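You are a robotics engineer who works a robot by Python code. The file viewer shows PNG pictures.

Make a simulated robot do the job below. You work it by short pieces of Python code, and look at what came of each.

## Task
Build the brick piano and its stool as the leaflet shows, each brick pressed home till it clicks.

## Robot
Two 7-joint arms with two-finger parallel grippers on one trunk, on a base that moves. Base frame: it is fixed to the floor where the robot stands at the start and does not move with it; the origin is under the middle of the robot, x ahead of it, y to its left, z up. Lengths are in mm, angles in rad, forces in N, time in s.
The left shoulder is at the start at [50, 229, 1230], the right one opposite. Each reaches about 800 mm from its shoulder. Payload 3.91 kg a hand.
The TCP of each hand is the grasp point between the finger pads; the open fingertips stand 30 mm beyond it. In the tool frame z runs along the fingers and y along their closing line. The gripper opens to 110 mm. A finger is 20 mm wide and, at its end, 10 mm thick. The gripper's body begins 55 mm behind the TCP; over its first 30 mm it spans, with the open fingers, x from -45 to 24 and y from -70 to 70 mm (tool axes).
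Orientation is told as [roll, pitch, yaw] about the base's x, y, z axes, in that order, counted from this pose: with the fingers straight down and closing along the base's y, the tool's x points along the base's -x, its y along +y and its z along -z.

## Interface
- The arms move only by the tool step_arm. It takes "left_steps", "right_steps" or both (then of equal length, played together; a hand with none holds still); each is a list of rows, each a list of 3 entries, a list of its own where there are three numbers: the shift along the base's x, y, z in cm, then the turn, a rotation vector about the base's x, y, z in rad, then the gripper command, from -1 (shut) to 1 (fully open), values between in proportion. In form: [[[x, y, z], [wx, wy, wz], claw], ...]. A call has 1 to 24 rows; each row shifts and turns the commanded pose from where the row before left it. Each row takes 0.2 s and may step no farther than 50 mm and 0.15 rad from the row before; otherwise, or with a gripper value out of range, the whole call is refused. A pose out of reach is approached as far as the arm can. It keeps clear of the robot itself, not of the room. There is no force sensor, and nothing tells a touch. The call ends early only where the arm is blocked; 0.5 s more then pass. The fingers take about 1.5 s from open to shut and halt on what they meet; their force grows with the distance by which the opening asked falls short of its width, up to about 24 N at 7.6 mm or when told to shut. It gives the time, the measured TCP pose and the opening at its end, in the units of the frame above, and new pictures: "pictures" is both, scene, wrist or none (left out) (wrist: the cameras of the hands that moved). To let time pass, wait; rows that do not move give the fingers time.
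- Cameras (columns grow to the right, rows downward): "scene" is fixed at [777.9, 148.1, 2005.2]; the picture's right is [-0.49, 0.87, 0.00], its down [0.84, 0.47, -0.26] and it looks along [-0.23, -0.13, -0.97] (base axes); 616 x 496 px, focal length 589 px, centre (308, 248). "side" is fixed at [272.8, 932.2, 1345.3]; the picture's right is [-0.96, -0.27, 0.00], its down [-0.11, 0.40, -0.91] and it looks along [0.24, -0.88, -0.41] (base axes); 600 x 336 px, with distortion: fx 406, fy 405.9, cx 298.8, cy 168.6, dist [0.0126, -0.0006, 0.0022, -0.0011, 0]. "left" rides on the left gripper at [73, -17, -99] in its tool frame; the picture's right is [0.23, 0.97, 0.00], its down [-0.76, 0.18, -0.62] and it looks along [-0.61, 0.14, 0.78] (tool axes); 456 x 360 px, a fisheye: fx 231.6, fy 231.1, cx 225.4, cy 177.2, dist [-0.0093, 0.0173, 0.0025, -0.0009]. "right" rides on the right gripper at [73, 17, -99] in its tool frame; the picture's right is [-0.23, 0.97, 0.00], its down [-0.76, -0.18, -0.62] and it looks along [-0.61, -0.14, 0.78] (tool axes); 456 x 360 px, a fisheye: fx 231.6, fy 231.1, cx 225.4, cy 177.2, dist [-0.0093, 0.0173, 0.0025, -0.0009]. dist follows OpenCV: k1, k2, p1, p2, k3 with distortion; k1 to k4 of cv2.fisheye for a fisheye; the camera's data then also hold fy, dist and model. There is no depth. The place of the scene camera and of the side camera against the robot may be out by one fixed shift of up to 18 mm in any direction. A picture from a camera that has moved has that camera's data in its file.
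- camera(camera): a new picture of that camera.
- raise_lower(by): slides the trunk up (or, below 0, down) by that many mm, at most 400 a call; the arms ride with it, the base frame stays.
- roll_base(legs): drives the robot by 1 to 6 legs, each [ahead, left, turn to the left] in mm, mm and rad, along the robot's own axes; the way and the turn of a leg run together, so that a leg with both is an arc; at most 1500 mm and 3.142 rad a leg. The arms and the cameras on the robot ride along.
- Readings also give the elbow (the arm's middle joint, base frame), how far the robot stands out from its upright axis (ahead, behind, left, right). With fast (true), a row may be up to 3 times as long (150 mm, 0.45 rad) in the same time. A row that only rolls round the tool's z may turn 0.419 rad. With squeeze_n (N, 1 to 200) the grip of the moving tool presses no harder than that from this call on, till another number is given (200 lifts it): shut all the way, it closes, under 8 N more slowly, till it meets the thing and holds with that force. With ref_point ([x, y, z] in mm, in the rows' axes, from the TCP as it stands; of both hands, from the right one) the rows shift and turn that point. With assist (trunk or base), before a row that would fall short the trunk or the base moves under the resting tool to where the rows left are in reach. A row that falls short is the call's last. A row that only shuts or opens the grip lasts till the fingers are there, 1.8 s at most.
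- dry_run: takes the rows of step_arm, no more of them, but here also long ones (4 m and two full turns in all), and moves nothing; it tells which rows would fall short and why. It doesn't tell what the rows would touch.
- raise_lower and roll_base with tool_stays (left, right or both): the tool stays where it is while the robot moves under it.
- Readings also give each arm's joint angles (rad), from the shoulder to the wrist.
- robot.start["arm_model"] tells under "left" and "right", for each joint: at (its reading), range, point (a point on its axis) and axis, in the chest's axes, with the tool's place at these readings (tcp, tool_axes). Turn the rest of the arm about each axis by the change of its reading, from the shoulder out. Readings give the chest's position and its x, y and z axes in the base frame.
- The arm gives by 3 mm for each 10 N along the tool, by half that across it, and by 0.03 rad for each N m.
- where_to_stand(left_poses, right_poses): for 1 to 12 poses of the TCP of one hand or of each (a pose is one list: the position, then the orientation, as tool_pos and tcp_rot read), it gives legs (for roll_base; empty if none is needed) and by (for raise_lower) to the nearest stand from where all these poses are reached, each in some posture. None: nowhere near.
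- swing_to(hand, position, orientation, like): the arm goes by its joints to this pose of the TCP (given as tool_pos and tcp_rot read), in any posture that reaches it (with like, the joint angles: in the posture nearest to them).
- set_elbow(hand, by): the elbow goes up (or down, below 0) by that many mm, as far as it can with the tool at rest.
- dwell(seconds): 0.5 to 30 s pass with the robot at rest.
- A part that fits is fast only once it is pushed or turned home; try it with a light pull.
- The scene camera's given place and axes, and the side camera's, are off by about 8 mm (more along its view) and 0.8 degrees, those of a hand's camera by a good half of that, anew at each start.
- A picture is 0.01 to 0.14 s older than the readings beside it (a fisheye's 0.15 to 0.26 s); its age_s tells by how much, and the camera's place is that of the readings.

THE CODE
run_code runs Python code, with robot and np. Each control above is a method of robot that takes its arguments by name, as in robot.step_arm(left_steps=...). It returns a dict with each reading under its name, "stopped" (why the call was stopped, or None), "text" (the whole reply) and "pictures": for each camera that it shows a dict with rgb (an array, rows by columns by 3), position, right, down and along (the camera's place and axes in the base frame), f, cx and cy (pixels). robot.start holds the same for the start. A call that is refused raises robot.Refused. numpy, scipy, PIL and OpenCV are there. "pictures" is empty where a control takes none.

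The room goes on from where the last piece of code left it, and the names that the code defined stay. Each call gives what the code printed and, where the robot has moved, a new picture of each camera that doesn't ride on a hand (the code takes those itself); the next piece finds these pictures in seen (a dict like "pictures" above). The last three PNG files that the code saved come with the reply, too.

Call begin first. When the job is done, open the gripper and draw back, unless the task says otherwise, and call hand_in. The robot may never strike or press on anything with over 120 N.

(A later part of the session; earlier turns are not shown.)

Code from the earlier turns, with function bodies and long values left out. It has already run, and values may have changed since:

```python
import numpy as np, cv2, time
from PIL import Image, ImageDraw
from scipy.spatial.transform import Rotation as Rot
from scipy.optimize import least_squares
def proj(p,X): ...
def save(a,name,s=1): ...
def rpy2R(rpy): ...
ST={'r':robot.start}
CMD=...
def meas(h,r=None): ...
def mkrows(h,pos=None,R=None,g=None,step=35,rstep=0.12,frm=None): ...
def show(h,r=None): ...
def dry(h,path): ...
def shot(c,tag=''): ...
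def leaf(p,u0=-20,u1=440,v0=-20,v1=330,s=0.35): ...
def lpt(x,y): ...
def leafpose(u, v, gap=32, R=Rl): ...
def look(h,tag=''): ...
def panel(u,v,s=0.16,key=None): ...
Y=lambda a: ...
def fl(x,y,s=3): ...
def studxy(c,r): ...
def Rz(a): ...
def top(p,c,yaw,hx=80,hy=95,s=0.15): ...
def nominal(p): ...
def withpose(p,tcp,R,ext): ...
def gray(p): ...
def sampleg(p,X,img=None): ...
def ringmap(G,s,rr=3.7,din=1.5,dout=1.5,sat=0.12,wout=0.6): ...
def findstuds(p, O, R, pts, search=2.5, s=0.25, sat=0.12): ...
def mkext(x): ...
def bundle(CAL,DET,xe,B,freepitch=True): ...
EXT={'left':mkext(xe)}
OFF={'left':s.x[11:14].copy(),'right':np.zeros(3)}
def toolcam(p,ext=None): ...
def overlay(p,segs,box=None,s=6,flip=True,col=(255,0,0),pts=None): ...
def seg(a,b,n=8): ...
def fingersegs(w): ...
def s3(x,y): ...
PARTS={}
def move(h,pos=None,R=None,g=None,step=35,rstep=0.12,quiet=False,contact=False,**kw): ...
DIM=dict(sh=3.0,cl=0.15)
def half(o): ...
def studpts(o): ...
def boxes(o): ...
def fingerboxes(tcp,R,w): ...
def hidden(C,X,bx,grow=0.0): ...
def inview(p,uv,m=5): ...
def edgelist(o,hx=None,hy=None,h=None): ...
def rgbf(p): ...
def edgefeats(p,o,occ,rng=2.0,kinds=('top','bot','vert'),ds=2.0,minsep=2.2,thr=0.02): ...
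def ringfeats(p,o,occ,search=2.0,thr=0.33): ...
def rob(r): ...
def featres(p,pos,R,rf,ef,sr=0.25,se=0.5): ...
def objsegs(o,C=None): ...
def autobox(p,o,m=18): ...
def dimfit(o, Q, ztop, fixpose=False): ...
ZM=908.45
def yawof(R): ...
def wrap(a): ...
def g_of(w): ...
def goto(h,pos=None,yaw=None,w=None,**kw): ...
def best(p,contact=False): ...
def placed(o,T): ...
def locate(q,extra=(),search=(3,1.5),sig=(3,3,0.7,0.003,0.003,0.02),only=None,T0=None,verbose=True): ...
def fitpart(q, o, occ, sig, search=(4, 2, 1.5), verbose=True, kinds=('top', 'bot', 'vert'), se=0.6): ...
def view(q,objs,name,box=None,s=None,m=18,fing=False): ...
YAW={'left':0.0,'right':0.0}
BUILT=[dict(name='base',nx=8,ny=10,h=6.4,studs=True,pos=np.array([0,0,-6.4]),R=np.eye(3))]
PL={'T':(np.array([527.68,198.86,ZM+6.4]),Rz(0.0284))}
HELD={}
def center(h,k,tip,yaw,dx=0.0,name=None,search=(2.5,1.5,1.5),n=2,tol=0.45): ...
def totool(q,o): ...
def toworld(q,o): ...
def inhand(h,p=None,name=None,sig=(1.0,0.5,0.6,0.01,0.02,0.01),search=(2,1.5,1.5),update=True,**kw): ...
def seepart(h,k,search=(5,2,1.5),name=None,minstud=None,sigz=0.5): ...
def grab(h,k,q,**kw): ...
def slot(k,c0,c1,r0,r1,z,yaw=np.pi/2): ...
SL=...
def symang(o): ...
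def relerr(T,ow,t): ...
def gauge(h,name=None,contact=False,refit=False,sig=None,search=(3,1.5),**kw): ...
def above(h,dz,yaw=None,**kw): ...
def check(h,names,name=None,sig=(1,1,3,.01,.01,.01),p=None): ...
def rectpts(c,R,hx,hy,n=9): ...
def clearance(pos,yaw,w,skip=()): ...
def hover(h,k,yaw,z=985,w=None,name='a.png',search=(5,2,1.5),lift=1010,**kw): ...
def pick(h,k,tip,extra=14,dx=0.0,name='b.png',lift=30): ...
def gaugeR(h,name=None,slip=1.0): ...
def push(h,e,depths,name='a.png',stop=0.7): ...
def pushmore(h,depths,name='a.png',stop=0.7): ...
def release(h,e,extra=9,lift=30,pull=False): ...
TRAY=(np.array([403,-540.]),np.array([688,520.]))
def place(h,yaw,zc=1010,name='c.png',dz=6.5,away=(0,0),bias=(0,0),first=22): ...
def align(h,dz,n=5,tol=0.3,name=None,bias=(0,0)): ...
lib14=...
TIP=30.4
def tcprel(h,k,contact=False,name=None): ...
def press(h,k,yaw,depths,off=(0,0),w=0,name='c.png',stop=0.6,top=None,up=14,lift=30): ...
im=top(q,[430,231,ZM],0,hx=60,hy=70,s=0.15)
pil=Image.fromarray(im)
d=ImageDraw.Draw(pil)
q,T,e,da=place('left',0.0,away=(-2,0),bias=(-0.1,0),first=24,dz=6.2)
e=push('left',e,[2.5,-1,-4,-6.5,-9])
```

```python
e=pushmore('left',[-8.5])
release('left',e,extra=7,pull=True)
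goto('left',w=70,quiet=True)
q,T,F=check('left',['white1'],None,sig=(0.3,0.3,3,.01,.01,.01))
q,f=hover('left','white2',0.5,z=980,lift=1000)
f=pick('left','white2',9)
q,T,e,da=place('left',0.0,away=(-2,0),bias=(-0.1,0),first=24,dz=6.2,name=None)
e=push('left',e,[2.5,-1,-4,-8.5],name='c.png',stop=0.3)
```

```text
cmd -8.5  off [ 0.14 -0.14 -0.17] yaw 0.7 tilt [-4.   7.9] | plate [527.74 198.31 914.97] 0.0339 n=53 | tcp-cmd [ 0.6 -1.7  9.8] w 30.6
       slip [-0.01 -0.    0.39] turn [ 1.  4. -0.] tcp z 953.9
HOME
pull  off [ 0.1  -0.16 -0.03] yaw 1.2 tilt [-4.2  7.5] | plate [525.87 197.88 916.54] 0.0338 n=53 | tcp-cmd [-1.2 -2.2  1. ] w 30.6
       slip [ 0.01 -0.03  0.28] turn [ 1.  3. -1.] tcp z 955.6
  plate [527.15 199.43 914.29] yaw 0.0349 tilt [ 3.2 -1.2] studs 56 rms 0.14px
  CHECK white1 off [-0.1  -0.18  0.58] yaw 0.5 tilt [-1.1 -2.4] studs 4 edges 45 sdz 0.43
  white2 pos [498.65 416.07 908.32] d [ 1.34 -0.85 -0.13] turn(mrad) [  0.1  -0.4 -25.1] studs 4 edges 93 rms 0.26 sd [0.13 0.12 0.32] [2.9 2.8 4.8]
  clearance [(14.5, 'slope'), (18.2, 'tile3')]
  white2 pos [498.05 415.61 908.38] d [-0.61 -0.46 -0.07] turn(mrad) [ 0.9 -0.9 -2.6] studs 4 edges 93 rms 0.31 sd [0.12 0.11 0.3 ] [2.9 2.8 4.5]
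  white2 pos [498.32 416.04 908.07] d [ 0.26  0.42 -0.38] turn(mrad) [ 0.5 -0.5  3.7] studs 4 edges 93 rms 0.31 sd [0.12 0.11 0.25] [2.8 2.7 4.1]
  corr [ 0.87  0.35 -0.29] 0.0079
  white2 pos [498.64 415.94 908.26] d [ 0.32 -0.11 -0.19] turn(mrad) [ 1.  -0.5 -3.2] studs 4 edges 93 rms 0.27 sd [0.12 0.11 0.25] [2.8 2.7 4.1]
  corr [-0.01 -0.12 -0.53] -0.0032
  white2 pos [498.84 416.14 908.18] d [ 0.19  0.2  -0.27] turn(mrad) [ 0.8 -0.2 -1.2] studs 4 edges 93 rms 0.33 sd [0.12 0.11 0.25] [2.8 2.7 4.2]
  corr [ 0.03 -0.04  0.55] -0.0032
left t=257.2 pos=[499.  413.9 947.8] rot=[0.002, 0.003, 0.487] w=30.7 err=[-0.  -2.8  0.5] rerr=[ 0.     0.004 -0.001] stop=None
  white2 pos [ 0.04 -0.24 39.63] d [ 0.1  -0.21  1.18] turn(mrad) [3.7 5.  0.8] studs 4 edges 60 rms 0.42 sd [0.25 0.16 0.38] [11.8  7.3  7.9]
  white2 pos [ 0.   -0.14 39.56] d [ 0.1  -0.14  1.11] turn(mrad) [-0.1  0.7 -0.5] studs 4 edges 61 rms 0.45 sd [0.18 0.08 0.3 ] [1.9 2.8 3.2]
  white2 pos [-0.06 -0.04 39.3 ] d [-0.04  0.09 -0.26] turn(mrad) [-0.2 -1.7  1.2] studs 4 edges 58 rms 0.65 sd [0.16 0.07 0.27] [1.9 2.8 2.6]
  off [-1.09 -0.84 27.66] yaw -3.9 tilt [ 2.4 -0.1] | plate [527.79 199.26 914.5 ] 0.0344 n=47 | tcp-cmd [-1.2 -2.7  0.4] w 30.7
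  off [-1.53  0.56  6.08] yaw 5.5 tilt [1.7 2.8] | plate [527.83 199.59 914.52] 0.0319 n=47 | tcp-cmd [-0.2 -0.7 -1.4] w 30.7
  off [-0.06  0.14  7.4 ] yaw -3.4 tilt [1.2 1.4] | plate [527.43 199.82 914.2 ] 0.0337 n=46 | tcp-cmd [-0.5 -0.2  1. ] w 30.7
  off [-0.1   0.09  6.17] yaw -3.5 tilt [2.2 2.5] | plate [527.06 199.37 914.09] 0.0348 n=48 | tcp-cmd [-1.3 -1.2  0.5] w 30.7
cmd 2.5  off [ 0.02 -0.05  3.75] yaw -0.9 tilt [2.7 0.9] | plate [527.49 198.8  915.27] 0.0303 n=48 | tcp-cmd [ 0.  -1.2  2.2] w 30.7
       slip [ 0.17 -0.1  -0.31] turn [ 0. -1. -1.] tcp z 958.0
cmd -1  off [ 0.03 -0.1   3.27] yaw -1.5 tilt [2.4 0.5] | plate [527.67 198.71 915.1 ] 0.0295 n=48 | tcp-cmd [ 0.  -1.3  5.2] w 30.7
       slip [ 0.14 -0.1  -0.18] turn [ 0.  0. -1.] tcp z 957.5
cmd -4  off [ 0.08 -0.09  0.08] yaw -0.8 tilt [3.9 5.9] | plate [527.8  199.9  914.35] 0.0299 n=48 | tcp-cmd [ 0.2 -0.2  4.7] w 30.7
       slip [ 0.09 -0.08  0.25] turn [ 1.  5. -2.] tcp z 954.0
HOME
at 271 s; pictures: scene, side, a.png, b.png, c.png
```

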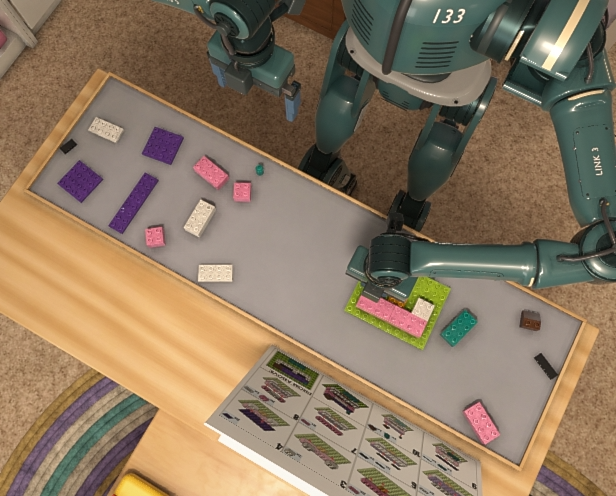

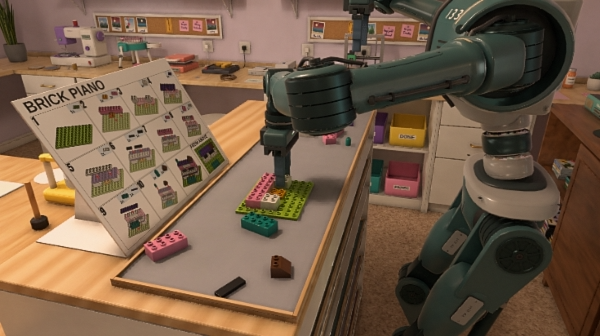

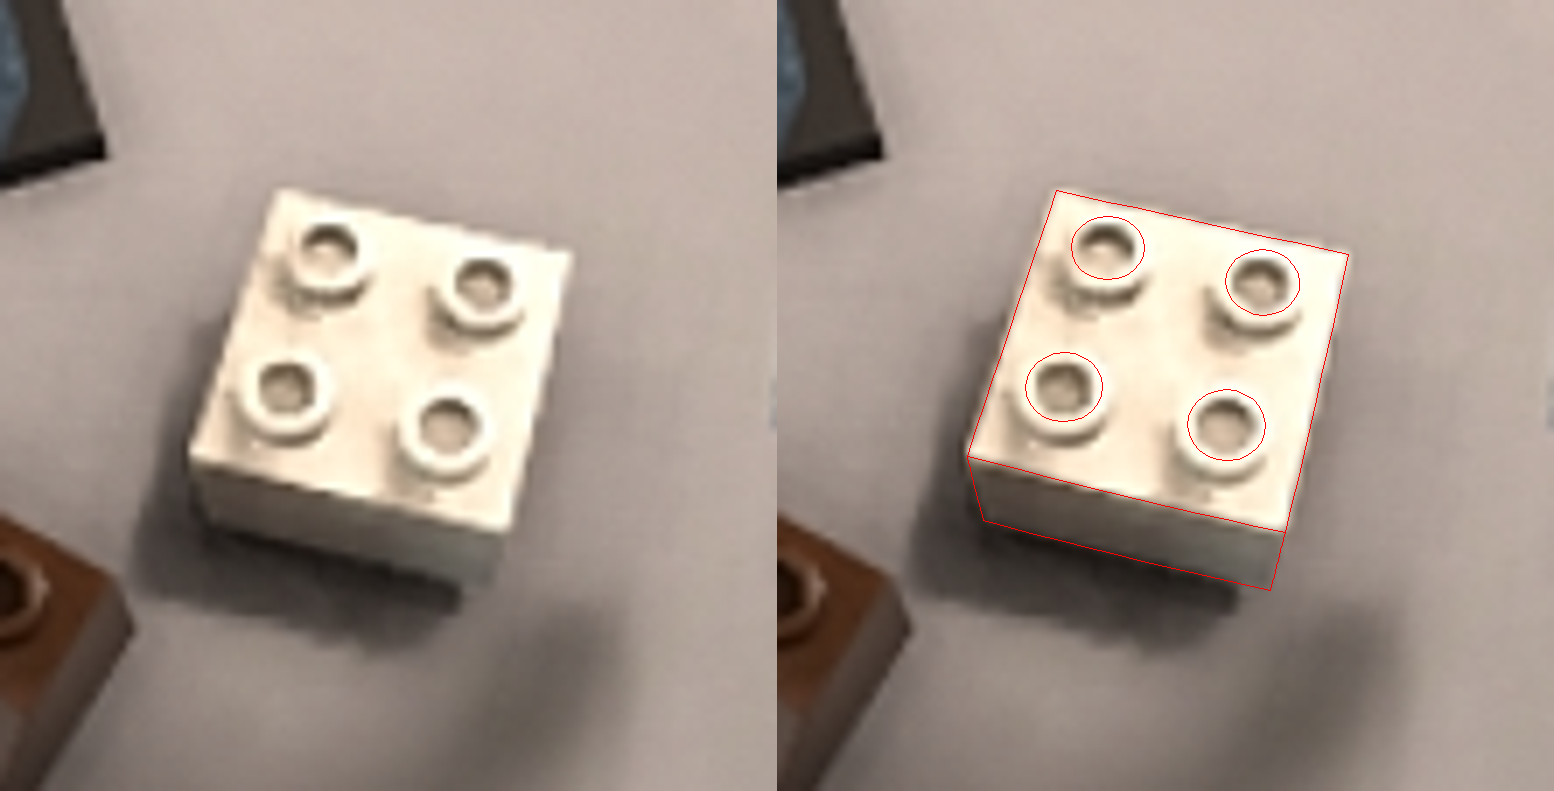

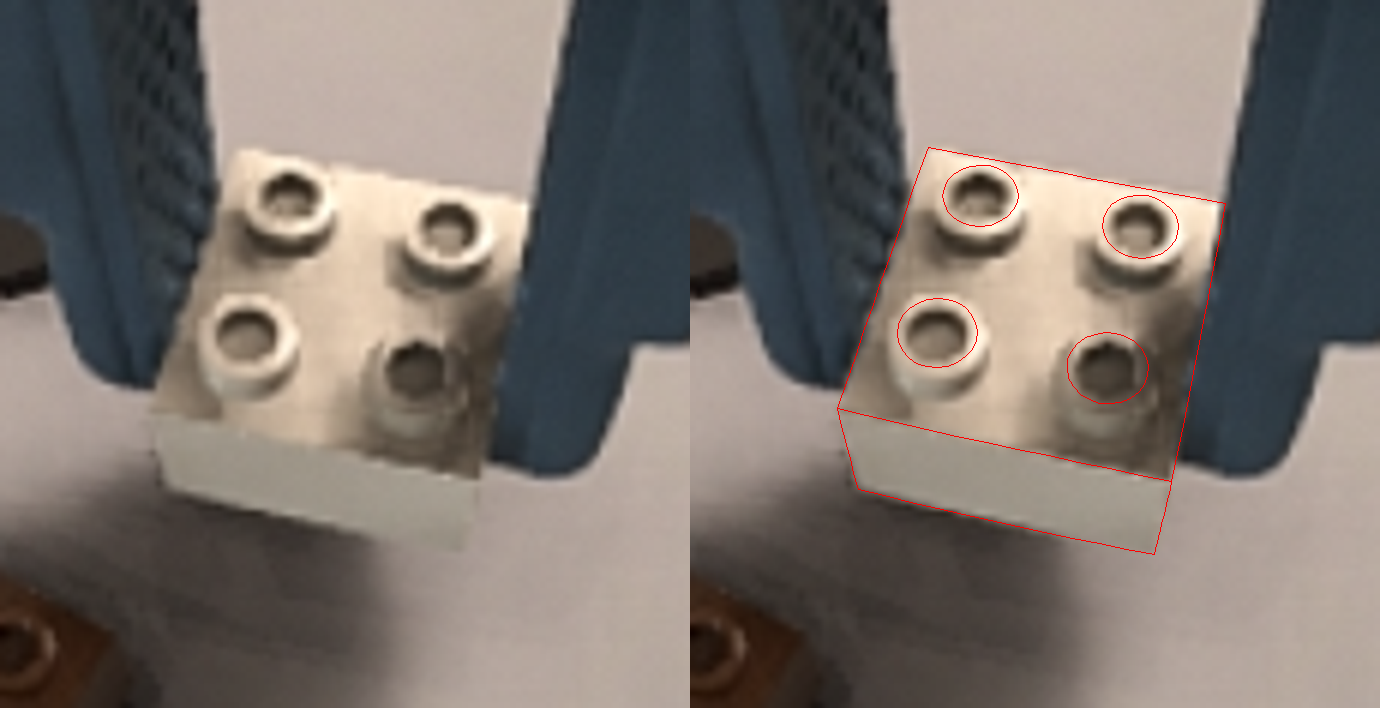

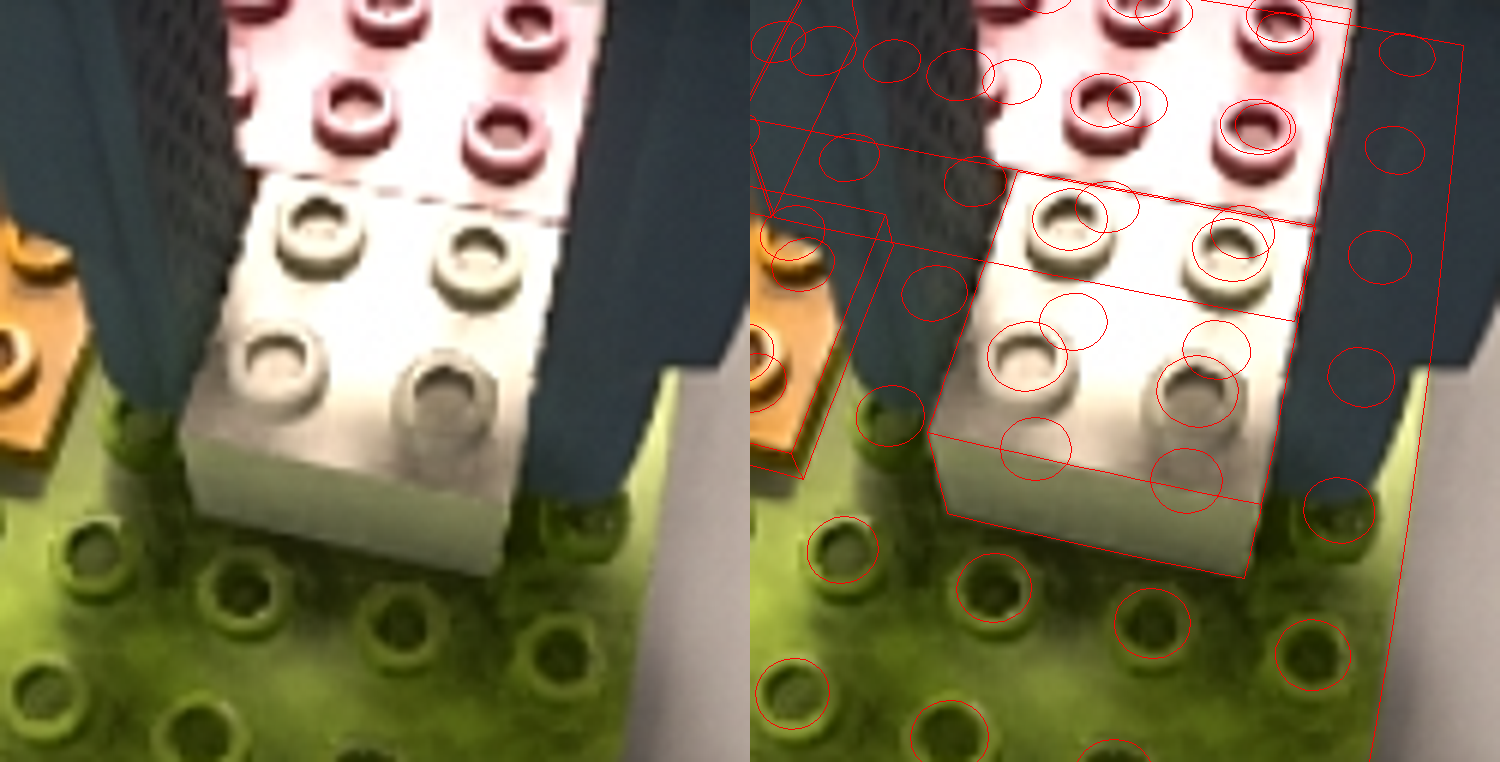

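```python
e=pushmore('left',[-8])
release('left',e,extra=7,pull=True)
goto('left',w=70,quiet=True)
q,T,F=check('left',['white2'],None,sig=(0.3,0.3,3,.01,.01,.01))
def parkL():
    P=CMD['left'][0]; move('left',[P[0],P[1],max(P[2],1070)],quiet=True); goto('left',[470,400,1090],0.8,quiet=True)
def parkR():
    P=CMD['right'][0]; move('right',[P[0],P[1],max(P[2],1030)],quiet=True); goto('right',[450,-330,1090],0.0,quiet=True)
parkL()
poses=[([530,150,1010],Y(0)),([530,150,1000],rpy2R([0.25,0,0])),([540,150,1005],rpy2R([0,-0.25,0])),([525,150,1005],Y(-0.7)),([525,160,1000],Y(0.8)),([520,170,1000],Y(1.57)),([520,160,1050],Y(1.57)),([520,175,1005],rpy2R([0,-0.3,1.57])),([510,160,1005],Y(2.35)),([500,160,1000],Y(3.1))]
print(dry('right',[([500,60,1060],Y(0))]+poses))
```

```text
cmd -8  off [ 0.09 -0.08  0.02] yaw -0.9 tilt [4.  6.4] | plate [527.8  199.79 914.38] 0.0298 n=48 | tcp-cmd [ 0.2 -0.3  8.7] w 30.7
       slip [ 0.1  -0.08  0.29] turn [ 1.  6. -2.] tcp z 954.0
HOME
pull  off [ 0.07 -0.11  0.15] yaw -1.2 tilt [2.5 7. ] | plate [526.36 200.11 915.79] 0.0288 n=48 | tcp-cmd [-1.2  0.2  0.5] w 30.7
       slip [ 0.09 -0.09  0.28] turn [ 0.  5. -1.] tcp z 955.7
  plate [527.66 199.68 914.19] yaw 0.0338 tilt [-2.3 -0.1] studs 51 rms 0.14px
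  CHECK white2 off [-0.1  -0.18  0.59] yaw -3.2 tilt [-0.8 -2. ] studs 4 edges 45 sdz 0.43
every row is in reach
at 281 s; pictures: scene, side, a.png
```

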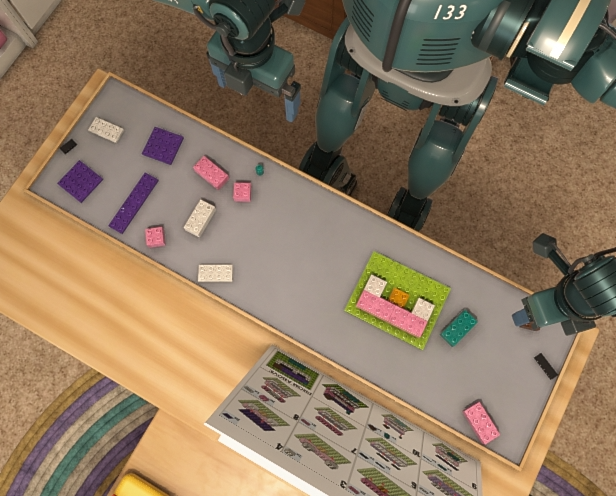

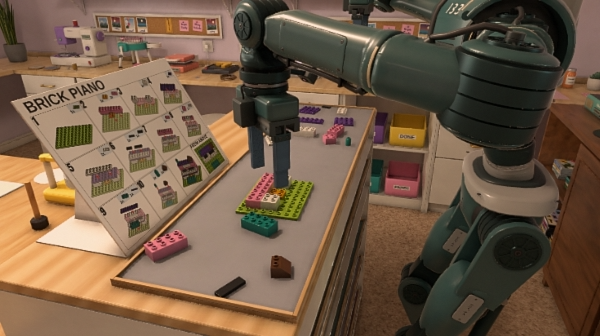

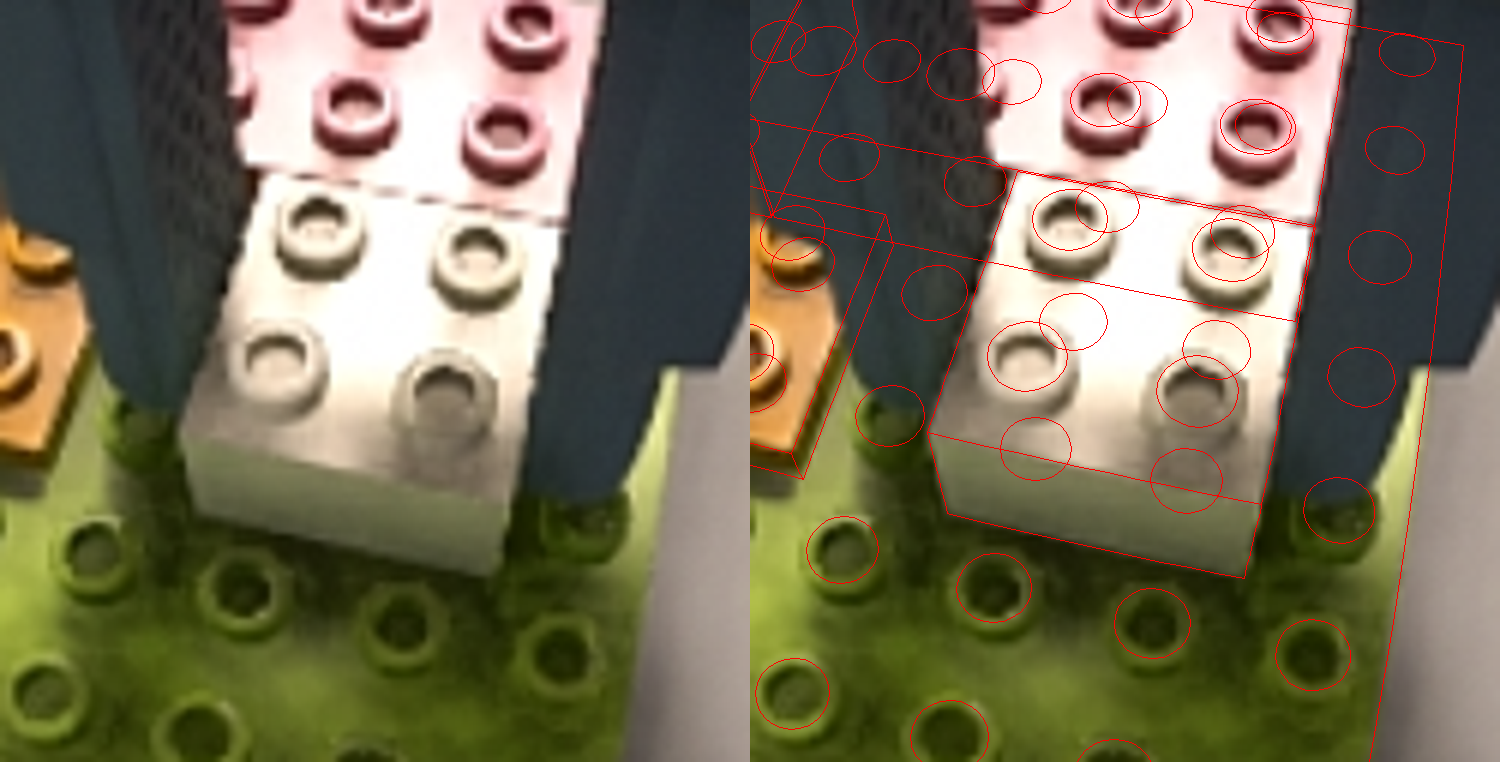

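```python
move('right',[500,60,1060],Y(0))
CR=[]
for P,R in poses:
    move('right',P,R); CR.append(look('right','calR'))
YAW['right']=3.1
goto('right',[520,20,1020],1.0)
n=[nominal(p) for p in CR]; u,_,vt=np.linalg.svd(np.mean([a[1] for a in n],0)); EXTR0=(np.array([73,17,-99.]),u@vt); print(np.mean([a[0] for a in n],0))
ims=[]
for i in (0,5,9):
    q=withpose(CR[i],CR[i]['tcp'],CR[i]['R'],EXTR0); ims.append(overlay(q,[g for o in BUILT for g in objsegs(placed(o,PL['T']),q['position'])],(80,0,400,220),3))
save(np.hstack(ims[:2]),'a.png'); save(ims[2],'b.png')
```

```text
right t=282.8 pos=[ 497.6   60.2 1059.2] rot=[-0.001, 0.0, 0.001] w=110.1 err=[-2.4  0.2 -0.8] rerr=[-0.001 -0.     0.001] stop=None
right t=284.1 pos=[ 528.4  149.1 1009.6] rot=[-0.001, 0.0, 0.001] w=110.1 err=[-1.6 -0.9 -0.4] rerr=[-0.001 -0.     0.001] stop=None
right t=285.6 pos=[529.9 149.4 999.2] rot=[0.253, 0.003, -0.001] w=110.1 err=[-0.1 -0.6 -0.8] rerr=[ 0.003  0.003 -0.001] stop=None
right t=287.1 pos=[ 539.5  149.1 1005.8] rot=[0.0, -0.252, -0.003] w=110.1 err=[-0.5 -0.9  0.8] rerr=[-0.    -0.002 -0.003] stop=None
right t=289.4 pos=[ 523.7  148.3 1005.2] rot=[0.001, 0.003, -0.697] w=110.1 err=[-1.3 -1.7  0.2] rerr=[0.003 0.002 0.003] stop=None
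right t=292.8 pos=[524.3 158.  999. ] rot=[0.001, 0.001, 0.804] w=110.1 err=[-0.7 -2.  -1. ] rerr=[-0.     0.001  0.004] stop=None
right t=295.2 pos=[ 519.3  169.5 1000.1] rot=[0.002, 0.001, 1.567] w=110.1 err=[-0.7 -0.5  0.1] rerr=[-0.001  0.002 -0.003] stop=None
right t=296.6 pos=[ 519.1  159.5 1049.8] rot=[0.0, 0.002, 1.568] w=110.1 err=[-0.9 -0.5 -0.2] rerr=[-0.002  0.    -0.002] stop=None
right t=298.1 pos=[ 520.2  174.9 1003.3] rot=[-0.002, -0.298, 1.568] w=110.1 err=[ 0.2 -0.1 -1.7] rerr=[-0.002 -0.002 -0.003] stop=None
right t=300.5 pos=[ 508.3  159.4 1004.1] rot=[-0.005, 0.0, 2.352] w=110.1 err=[-1.7 -0.6 -0.9] rerr=[ 0.004 -0.004  0.002] stop=None
right t=303.0 pos=[ 499.2  160.3 1000.6] rot=[-0.002, 0.001, 3.102] w=110.1 err=[-0.8  0.3  0.6] rerr=[ 0.002 -0.001  0.002] stop=None
right t=307.6 pos=[ 520.7   18.4 1018.6] rot=[-0.001, 0.002, 1.004] w=110.1 err=[ 0.7 -1.6 -1.4] rerr=[-0.002  0.     0.004] stop=None
[ 73.65105665  17.09631241 -99.11182748]
at 308 s; pictures: scene, side, a.png, b.png
```

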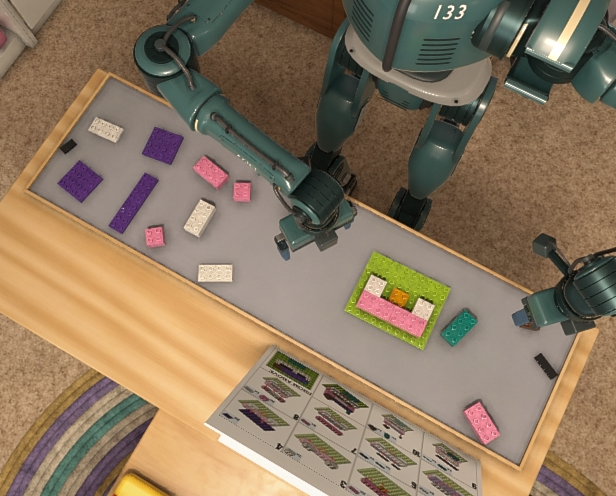

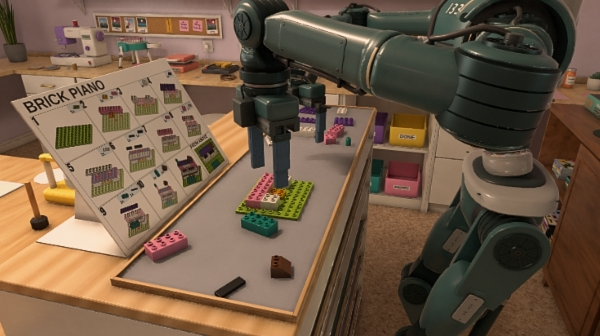

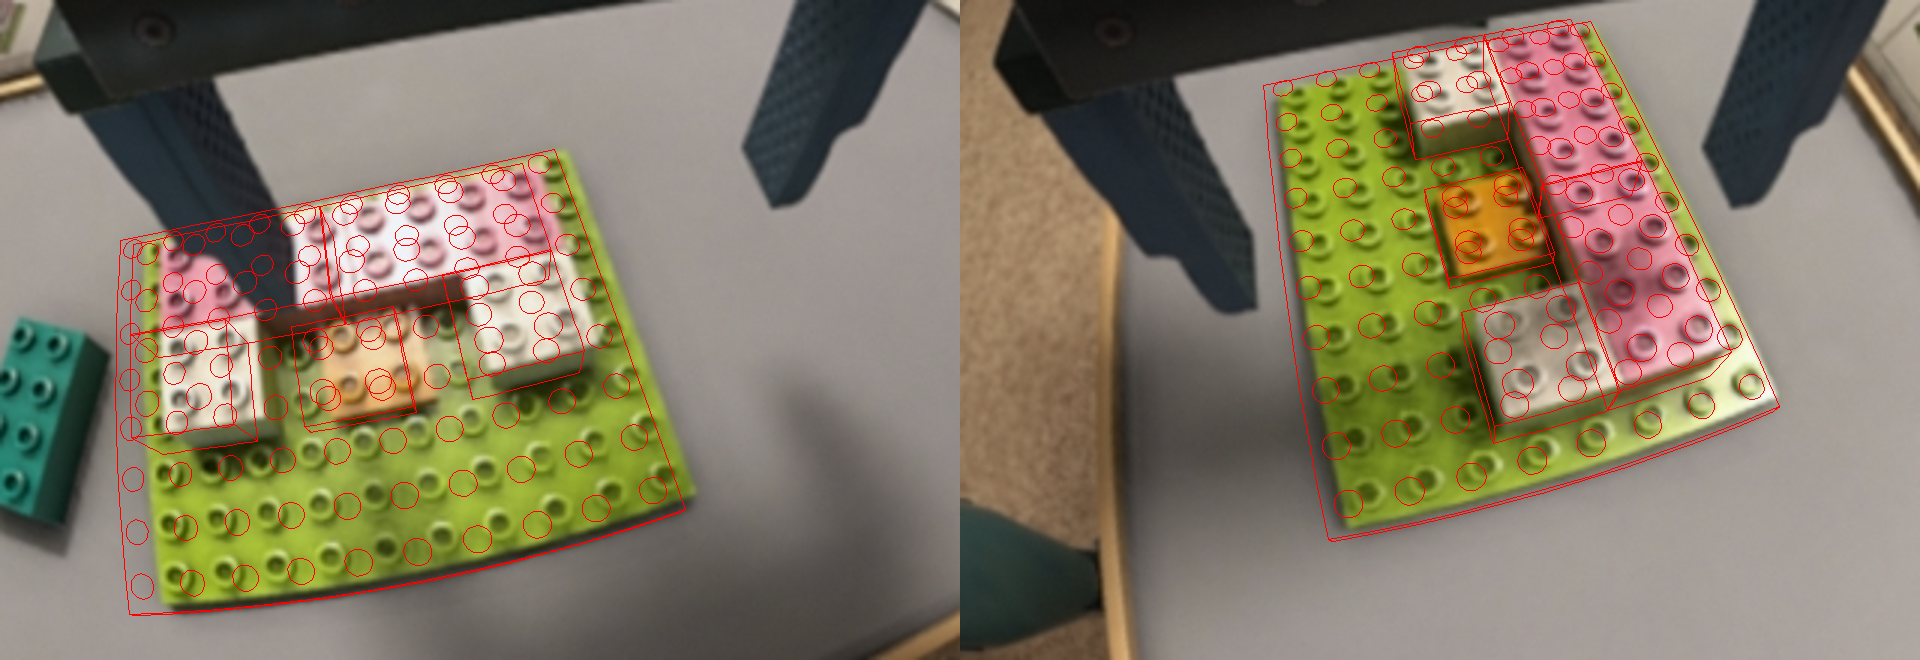

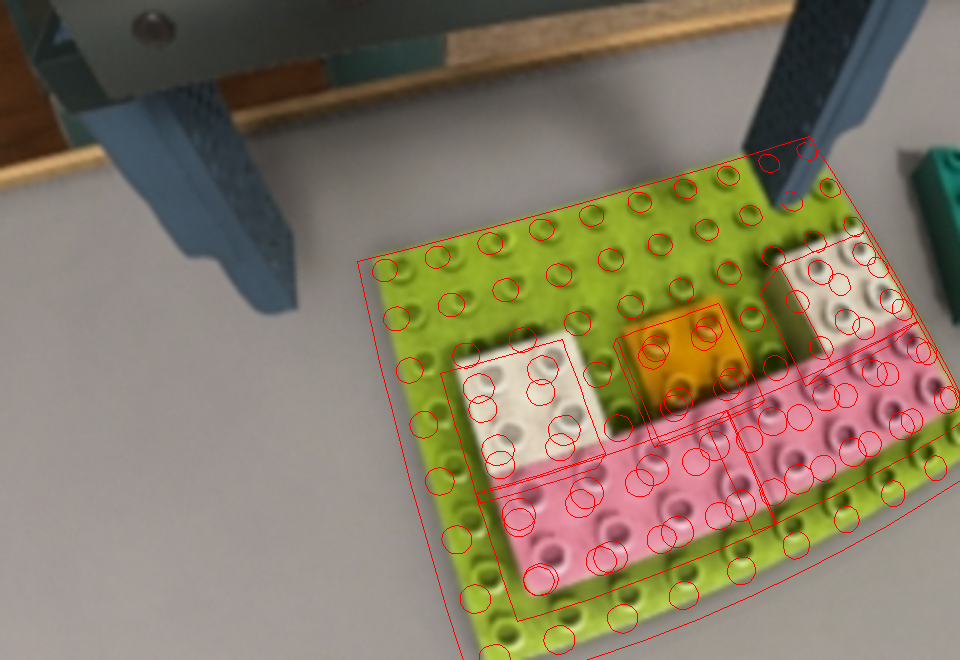

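```python
def fb(x,y,box=(80,0,400,220),s=3): return np.array([box[2]-1-((x+.5)/s-.5),box[3]-1-((y+.5)/s-.5)])
def mkextR(x): return (EXTR0[0]+x[:3],EXTR0[1]@Rot.from_rotvec(x[3:6]).as_matrix().T)
T=PL['T']; cn=lambda a,b:T[0]+T[1]@np.array([a*63.8,b*79.8,0])
obs=[(0,cn(-1,1),(163,603)),(0,cn(-1,-1),(695,493)),(0,cn(1,-1),(570,150)),(5,cn(-1,-1),(386,524)),(5,cn(1,-1),(818,403)),(5,cn(-1,1),(318,90)),(9,cn(-1,-1),(373,256)),(9,cn(-1,1),(810,138))]
s=least_squares(lambda x:np.r_[np.concatenate([proj(withpose(CR[i],CR[i]['tcp'],CR[i]['R'],mkextR(x)),X)-fb(*uv) for i,X,uv in obs]),x[3:]/0.01],np.zeros(6)); xr=s.x; print(xr.round(3),s.fun.round(1))
W=[placed(o,T) for o in BUILT]; n=len(CR); D=np.zeros(6*n); off=np.zeros(3)
for it in range(2):
    FE=[]
    for i,p in enumerate(CR):
        d=D[6*i:6*i+6]; q=withpose(p,p['tcp']+d[:3],Rot.from_rotvec(d[3:]).as_matrix()@p['R'],mkextR(xr)); X=[];U=[]
        for ow in W:
            rf=ringfeats(q,ow,fingerboxes(q['tcp'],q['R'],q['w'])+[b for z in W if z is not ow for b in boxes(z)],[3,1.5][it],thr=0.25)
            X.append(ow['pos']+rf['P']@ow['R'].T); U.append(rf['uv'])
        FE.append((np.concatenate(X),np.concatenate(U)))
    def res(x):
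        e=mkextR(x); out=[]
        for i,(p,(X,U)) in enumerate(zip(CR,FE)):
            d=x[9+6*i:15+6*i]
            out+=[rob((proj(withpose(p,p['tcp']+d[:3],Rot.from_rotvec(d[3:]).as_matrix()@p['R'],e),X)-U).ravel()/0.25)*0.6,d[:3]/0.7,d[3:]/0.0015,(p['tcp']+d[:3]-p['cmd'][0]-x[6:9])/0.5]
        return np.concatenate(out)
    s=least_squares(res,np.r_[xr,off,D],x_scale=np.r_[1,1,1,.01,.01,.01,1,1,1,[1,1,1,.01,.01,.01]*n]); xr=s.x[:6]; off=s.x[6:9]; D=s.x[9:]
    print(xr.round(4),off.round(2),np.std(s.fun).round(2),[len(f[0]) for f in FE])
EXT['right']=mkextR(xr); OFF['right']=off.copy()
print(D.reshape(-1,6).mean(0).round(4))
p=look('right'); save(overlay(toolcam(p),fingersegs(p['w']),(70,90,380,210),5),'a.png')
```

```text
[ 2.216e+00  3.715e+00 -8.765e+00 -7.000e-03  7.000e-03 -2.000e-03] [ 1.7  0.4  1.1 -0.9  1.7 -0.1 -1.4 -0.6 -0.4  1.9 -1.   0.5 -1.3 -1.1
 -0.1 -0.  -0.7  0.7 -0.2]
[ 3.9330e+00  3.3850e+00 -8.4054e+00 -7.4000e-03  8.0000e-04  1.6000e-03] [-0.75  0.11 -0.2 ] 0.45 [62, 63, 59, 53, 53, 62, 65, 65, 64, 66]
[ 3.9615e+00  3.4114e+00 -8.3873e+00 -7.3000e-03  6.0000e-04  1.6000e-03] [-0.75  0.11 -0.2 ] 0.45 [62, 63, 60, 57, 55, 62, 65, 64, 65, 66]
[ 6.750e-02  9.544e-01  8.150e-02  5.000e-04 -3.000e-04 -0.000e+00]
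at 308 s; pictures: scene, side, a.png
```

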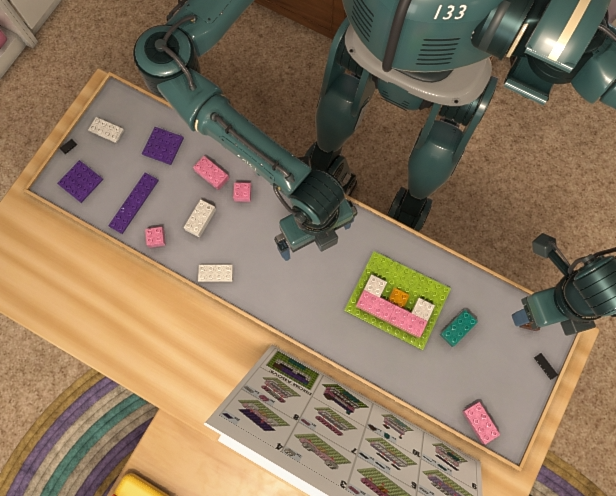

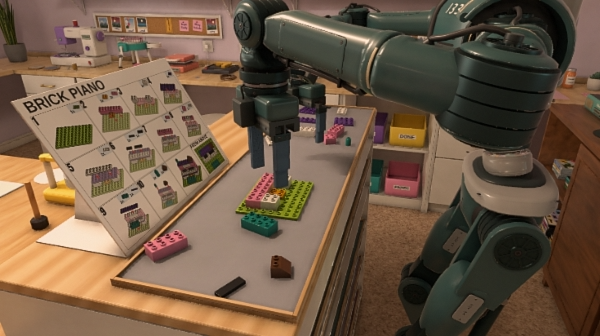

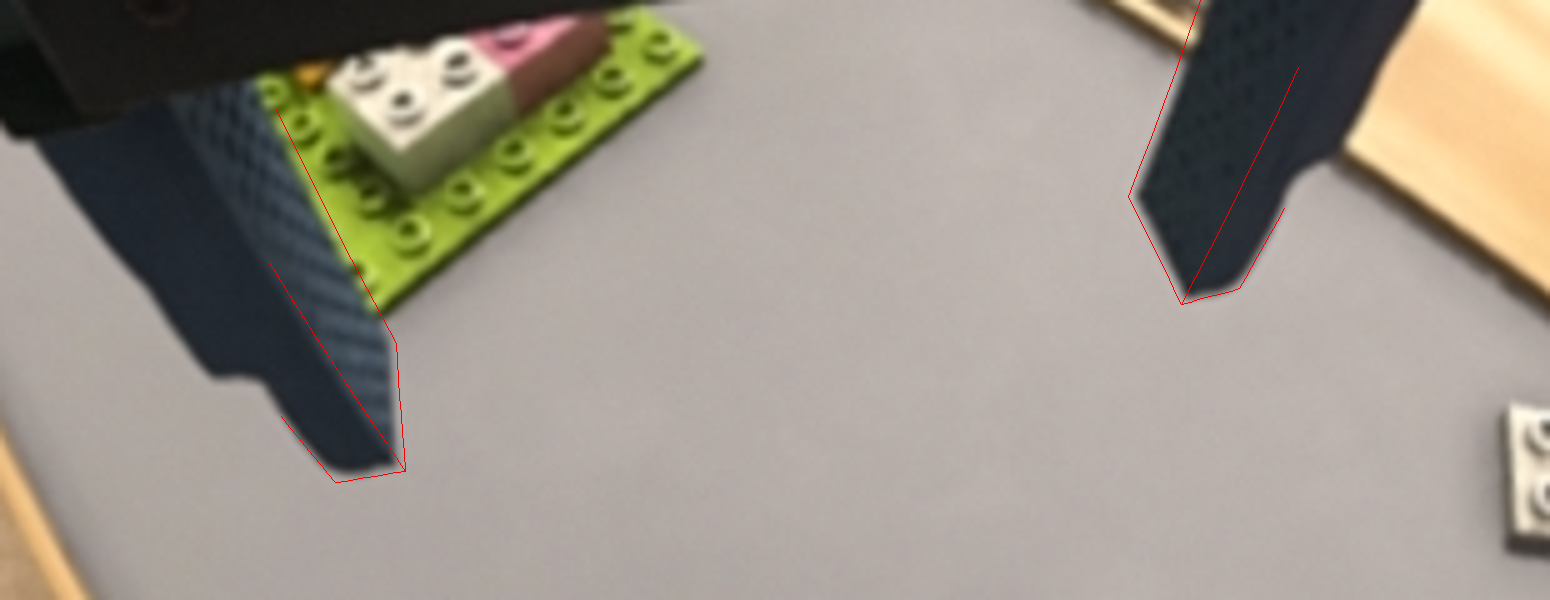

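```python
lib15=r'''
def putdown(h,xy,yaw,zc=985,extra=14):
    o=HELD[h]; k=o['name']; wd=2*np.abs(o['R'][1,:2]*half(o)).sum()
    Rw=Y(yaw)@o['R']; tmp=dict(o,pos=np.array([*xy,ZM]),R=Rz(yawof(Rw)))
    c=clearance(xy,yaw,wd+extra,[k]); print('  drop clearance',c); assert c[0][0]>4
    P=np.array([*xy,ZM])-Y(yaw)@o['pos']-OFF[h]; c0=CMD[h][0]
    if c0[2]<zc-3: move(h,[c0[0],c0[1],zc],quiet=True,step=20)
    goto(h,[P[0],P[1],zc],yaw,quiet=True,step=28,rstep=0.1)
    move(h,P+[0,0,8],step=12,quiet=True); inhand(h,sig=(1,1,1,.03,.03,.03),update=False)
    move(h,P+[0,0,-0.7],step=3,quiet=True,contact=True)
    goto(h,w=wd+extra,quiet=True); move(h,P+[0,0,35],step=10,quiet=True)
    PARTS[k]['pos']=tmp['pos']; PARTS[k]['R']=tmp['R']; HELD.pop(h)
'''
open('lib15.py','w').write(lib15); exec(lib15)
q,f=hover('right','purpA',0.15,z=975,lift=1000)
o=PARTS['purpA']; print([clearance(o['pos'],yawof(o['R'])+k*np.pi/2,78,['purpA']) for k in (0,1)],yawof(o['R']))
```

```text
purpA pos [ 478.23 -352.13  907.75] d [-2.59  4.02 -0.7 ] turn(mrad) [ 0.2  2.4 -4.3] studs 16 edges 91 rms 0.39 sd [0.13 0.05 0.24] [2.7 2.6 2. ]
  clearance [(31.5, 'pinkD'), (46.0, 'wplB')]
[[(20.2, 'long'), (30.3, 'rim')], [(31.3, 'pinkD'), (45.8, 'wplB')]] 1.7122341393825593
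at 312 s; pictures: scene, side, a.png
```

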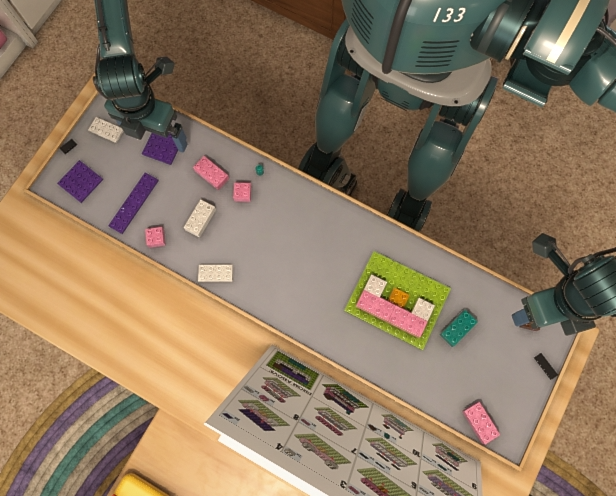

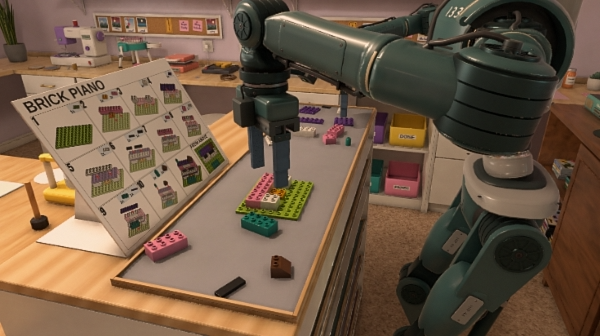

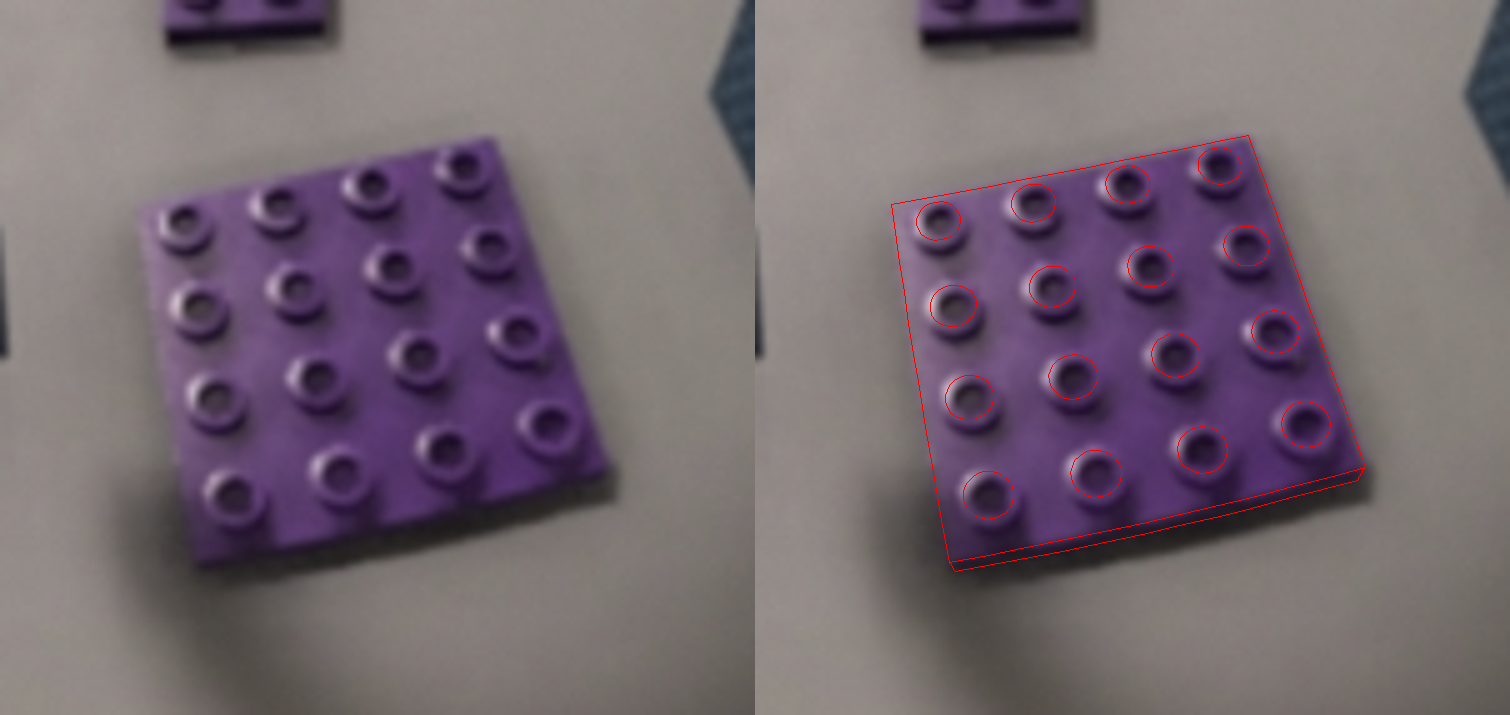

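```python
f=pick('right','purpA',2.0)
putdown('right',[480,30],0.0)
q,f=seepart('right','purpA',(4,1.5))
PARTS['purpB']['pos'][:2]+=[-2,4]
q,f=hover('right','purpB',-0.17,z=975,lift=990)
o=PARTS['purpB']; print([clearance(o['pos'],yawof(o['R'])+k*np.pi/2,78,['purpB']) for k in (0,1)],yawof(o['R']))
```

```text
purpA pos [ 478.38 -351.92  907.58] d [ 0.16  0.2  -0.87] turn(mrad) [ 1.1  1.7 -0.8] studs 16 edges 139 rms 0.37 sd [0.1  0.04 0.18] [2.5 2.4 1.8]
  purpA pos [ 477.84 -352.5   907.93] d [-0.53 -0.58 -0.52] turn(mrad) [ 0.7  3.1 -1.2] studs 16 edges 142 rms 0.46 sd [0.1  0.04 0.16] [2.4 2.3 1.7]
  corr [-0.53  0.05 -1.08] -0.005
  purpA pos [ 477.49 -351.45  908.25] d [-0.34  1.06 -0.2 ] turn(mrad) [0.1 2.8 2.2] studs 16 edges 141 rms 0.48 sd [0.1  0.04 0.16] [2.4 2.3 1.7]
  corr [-0.44  0.12 -0.07] 0.0046
right t=316.5 pos=[ 477.9 -351.2  940.6] rot=[0.001, 0.0, 0.138] w=63.1 err=[-0.9  0.7  0.3] rerr=[0.001 0.    0.002] stop=None
  purpA pos [ 0.16  0.04 32.58] d [-0.27  0.05  0.51] turn(mrad) [ 5.   5.  -3.5] studs 16 edges 108 rms 0.65 sd [0.14 0.06 0.22] [5.  4.  2.1]
  purpA pos [ 0.13  0.06 32.57] d [-0.29  0.06  0.51] turn(mrad) [ 0.8  2.  -3.6] studs 16 edges 110 rms 0.67 sd [0.11 0.05 0.18] [1.8 2.4 1.6]
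  drop clearance [(38.9, 'base'), (72.0, 'rim')]
  purpA pos [ 0.38  0.19 32.04] d [ 0.22  0.12 -0.53] turn(mrad) [-3.8  6.9  2.3] studs 16 edges 114 rms 0.57 sd [0.16 0.07 0.25] [5.3 4.4 2.2]
  purpA pos [480.29  29.86 907.56] d [ 0.3  -0.14 -0.89] turn(mrad) [0.2 1.5 0.9] studs 14 edges 90 rms 0.49 sd [0.12 0.05 0.23] [2.7 2.6 2.1]
  purpB pos [ 621.6  -454.33  907.16] d [-2.49 -2.22 -1.29] turn(mrad) [-2.5  2.5  1.7] studs 16 edges 93 rms 0.57 sd [0.12 0.08 0.25] [2.7 2.6 2.1]
  clearance [(21.2, 'tile2'), (35.9, 'rim')]
[[(16.4, 'rim'), (48.5, 'wplB')], [(21.0, 'tile2'), (35.7, 'rim')]] 1.4065584307767278
at 332 s; pictures: scene, side, b.png, a.png
```

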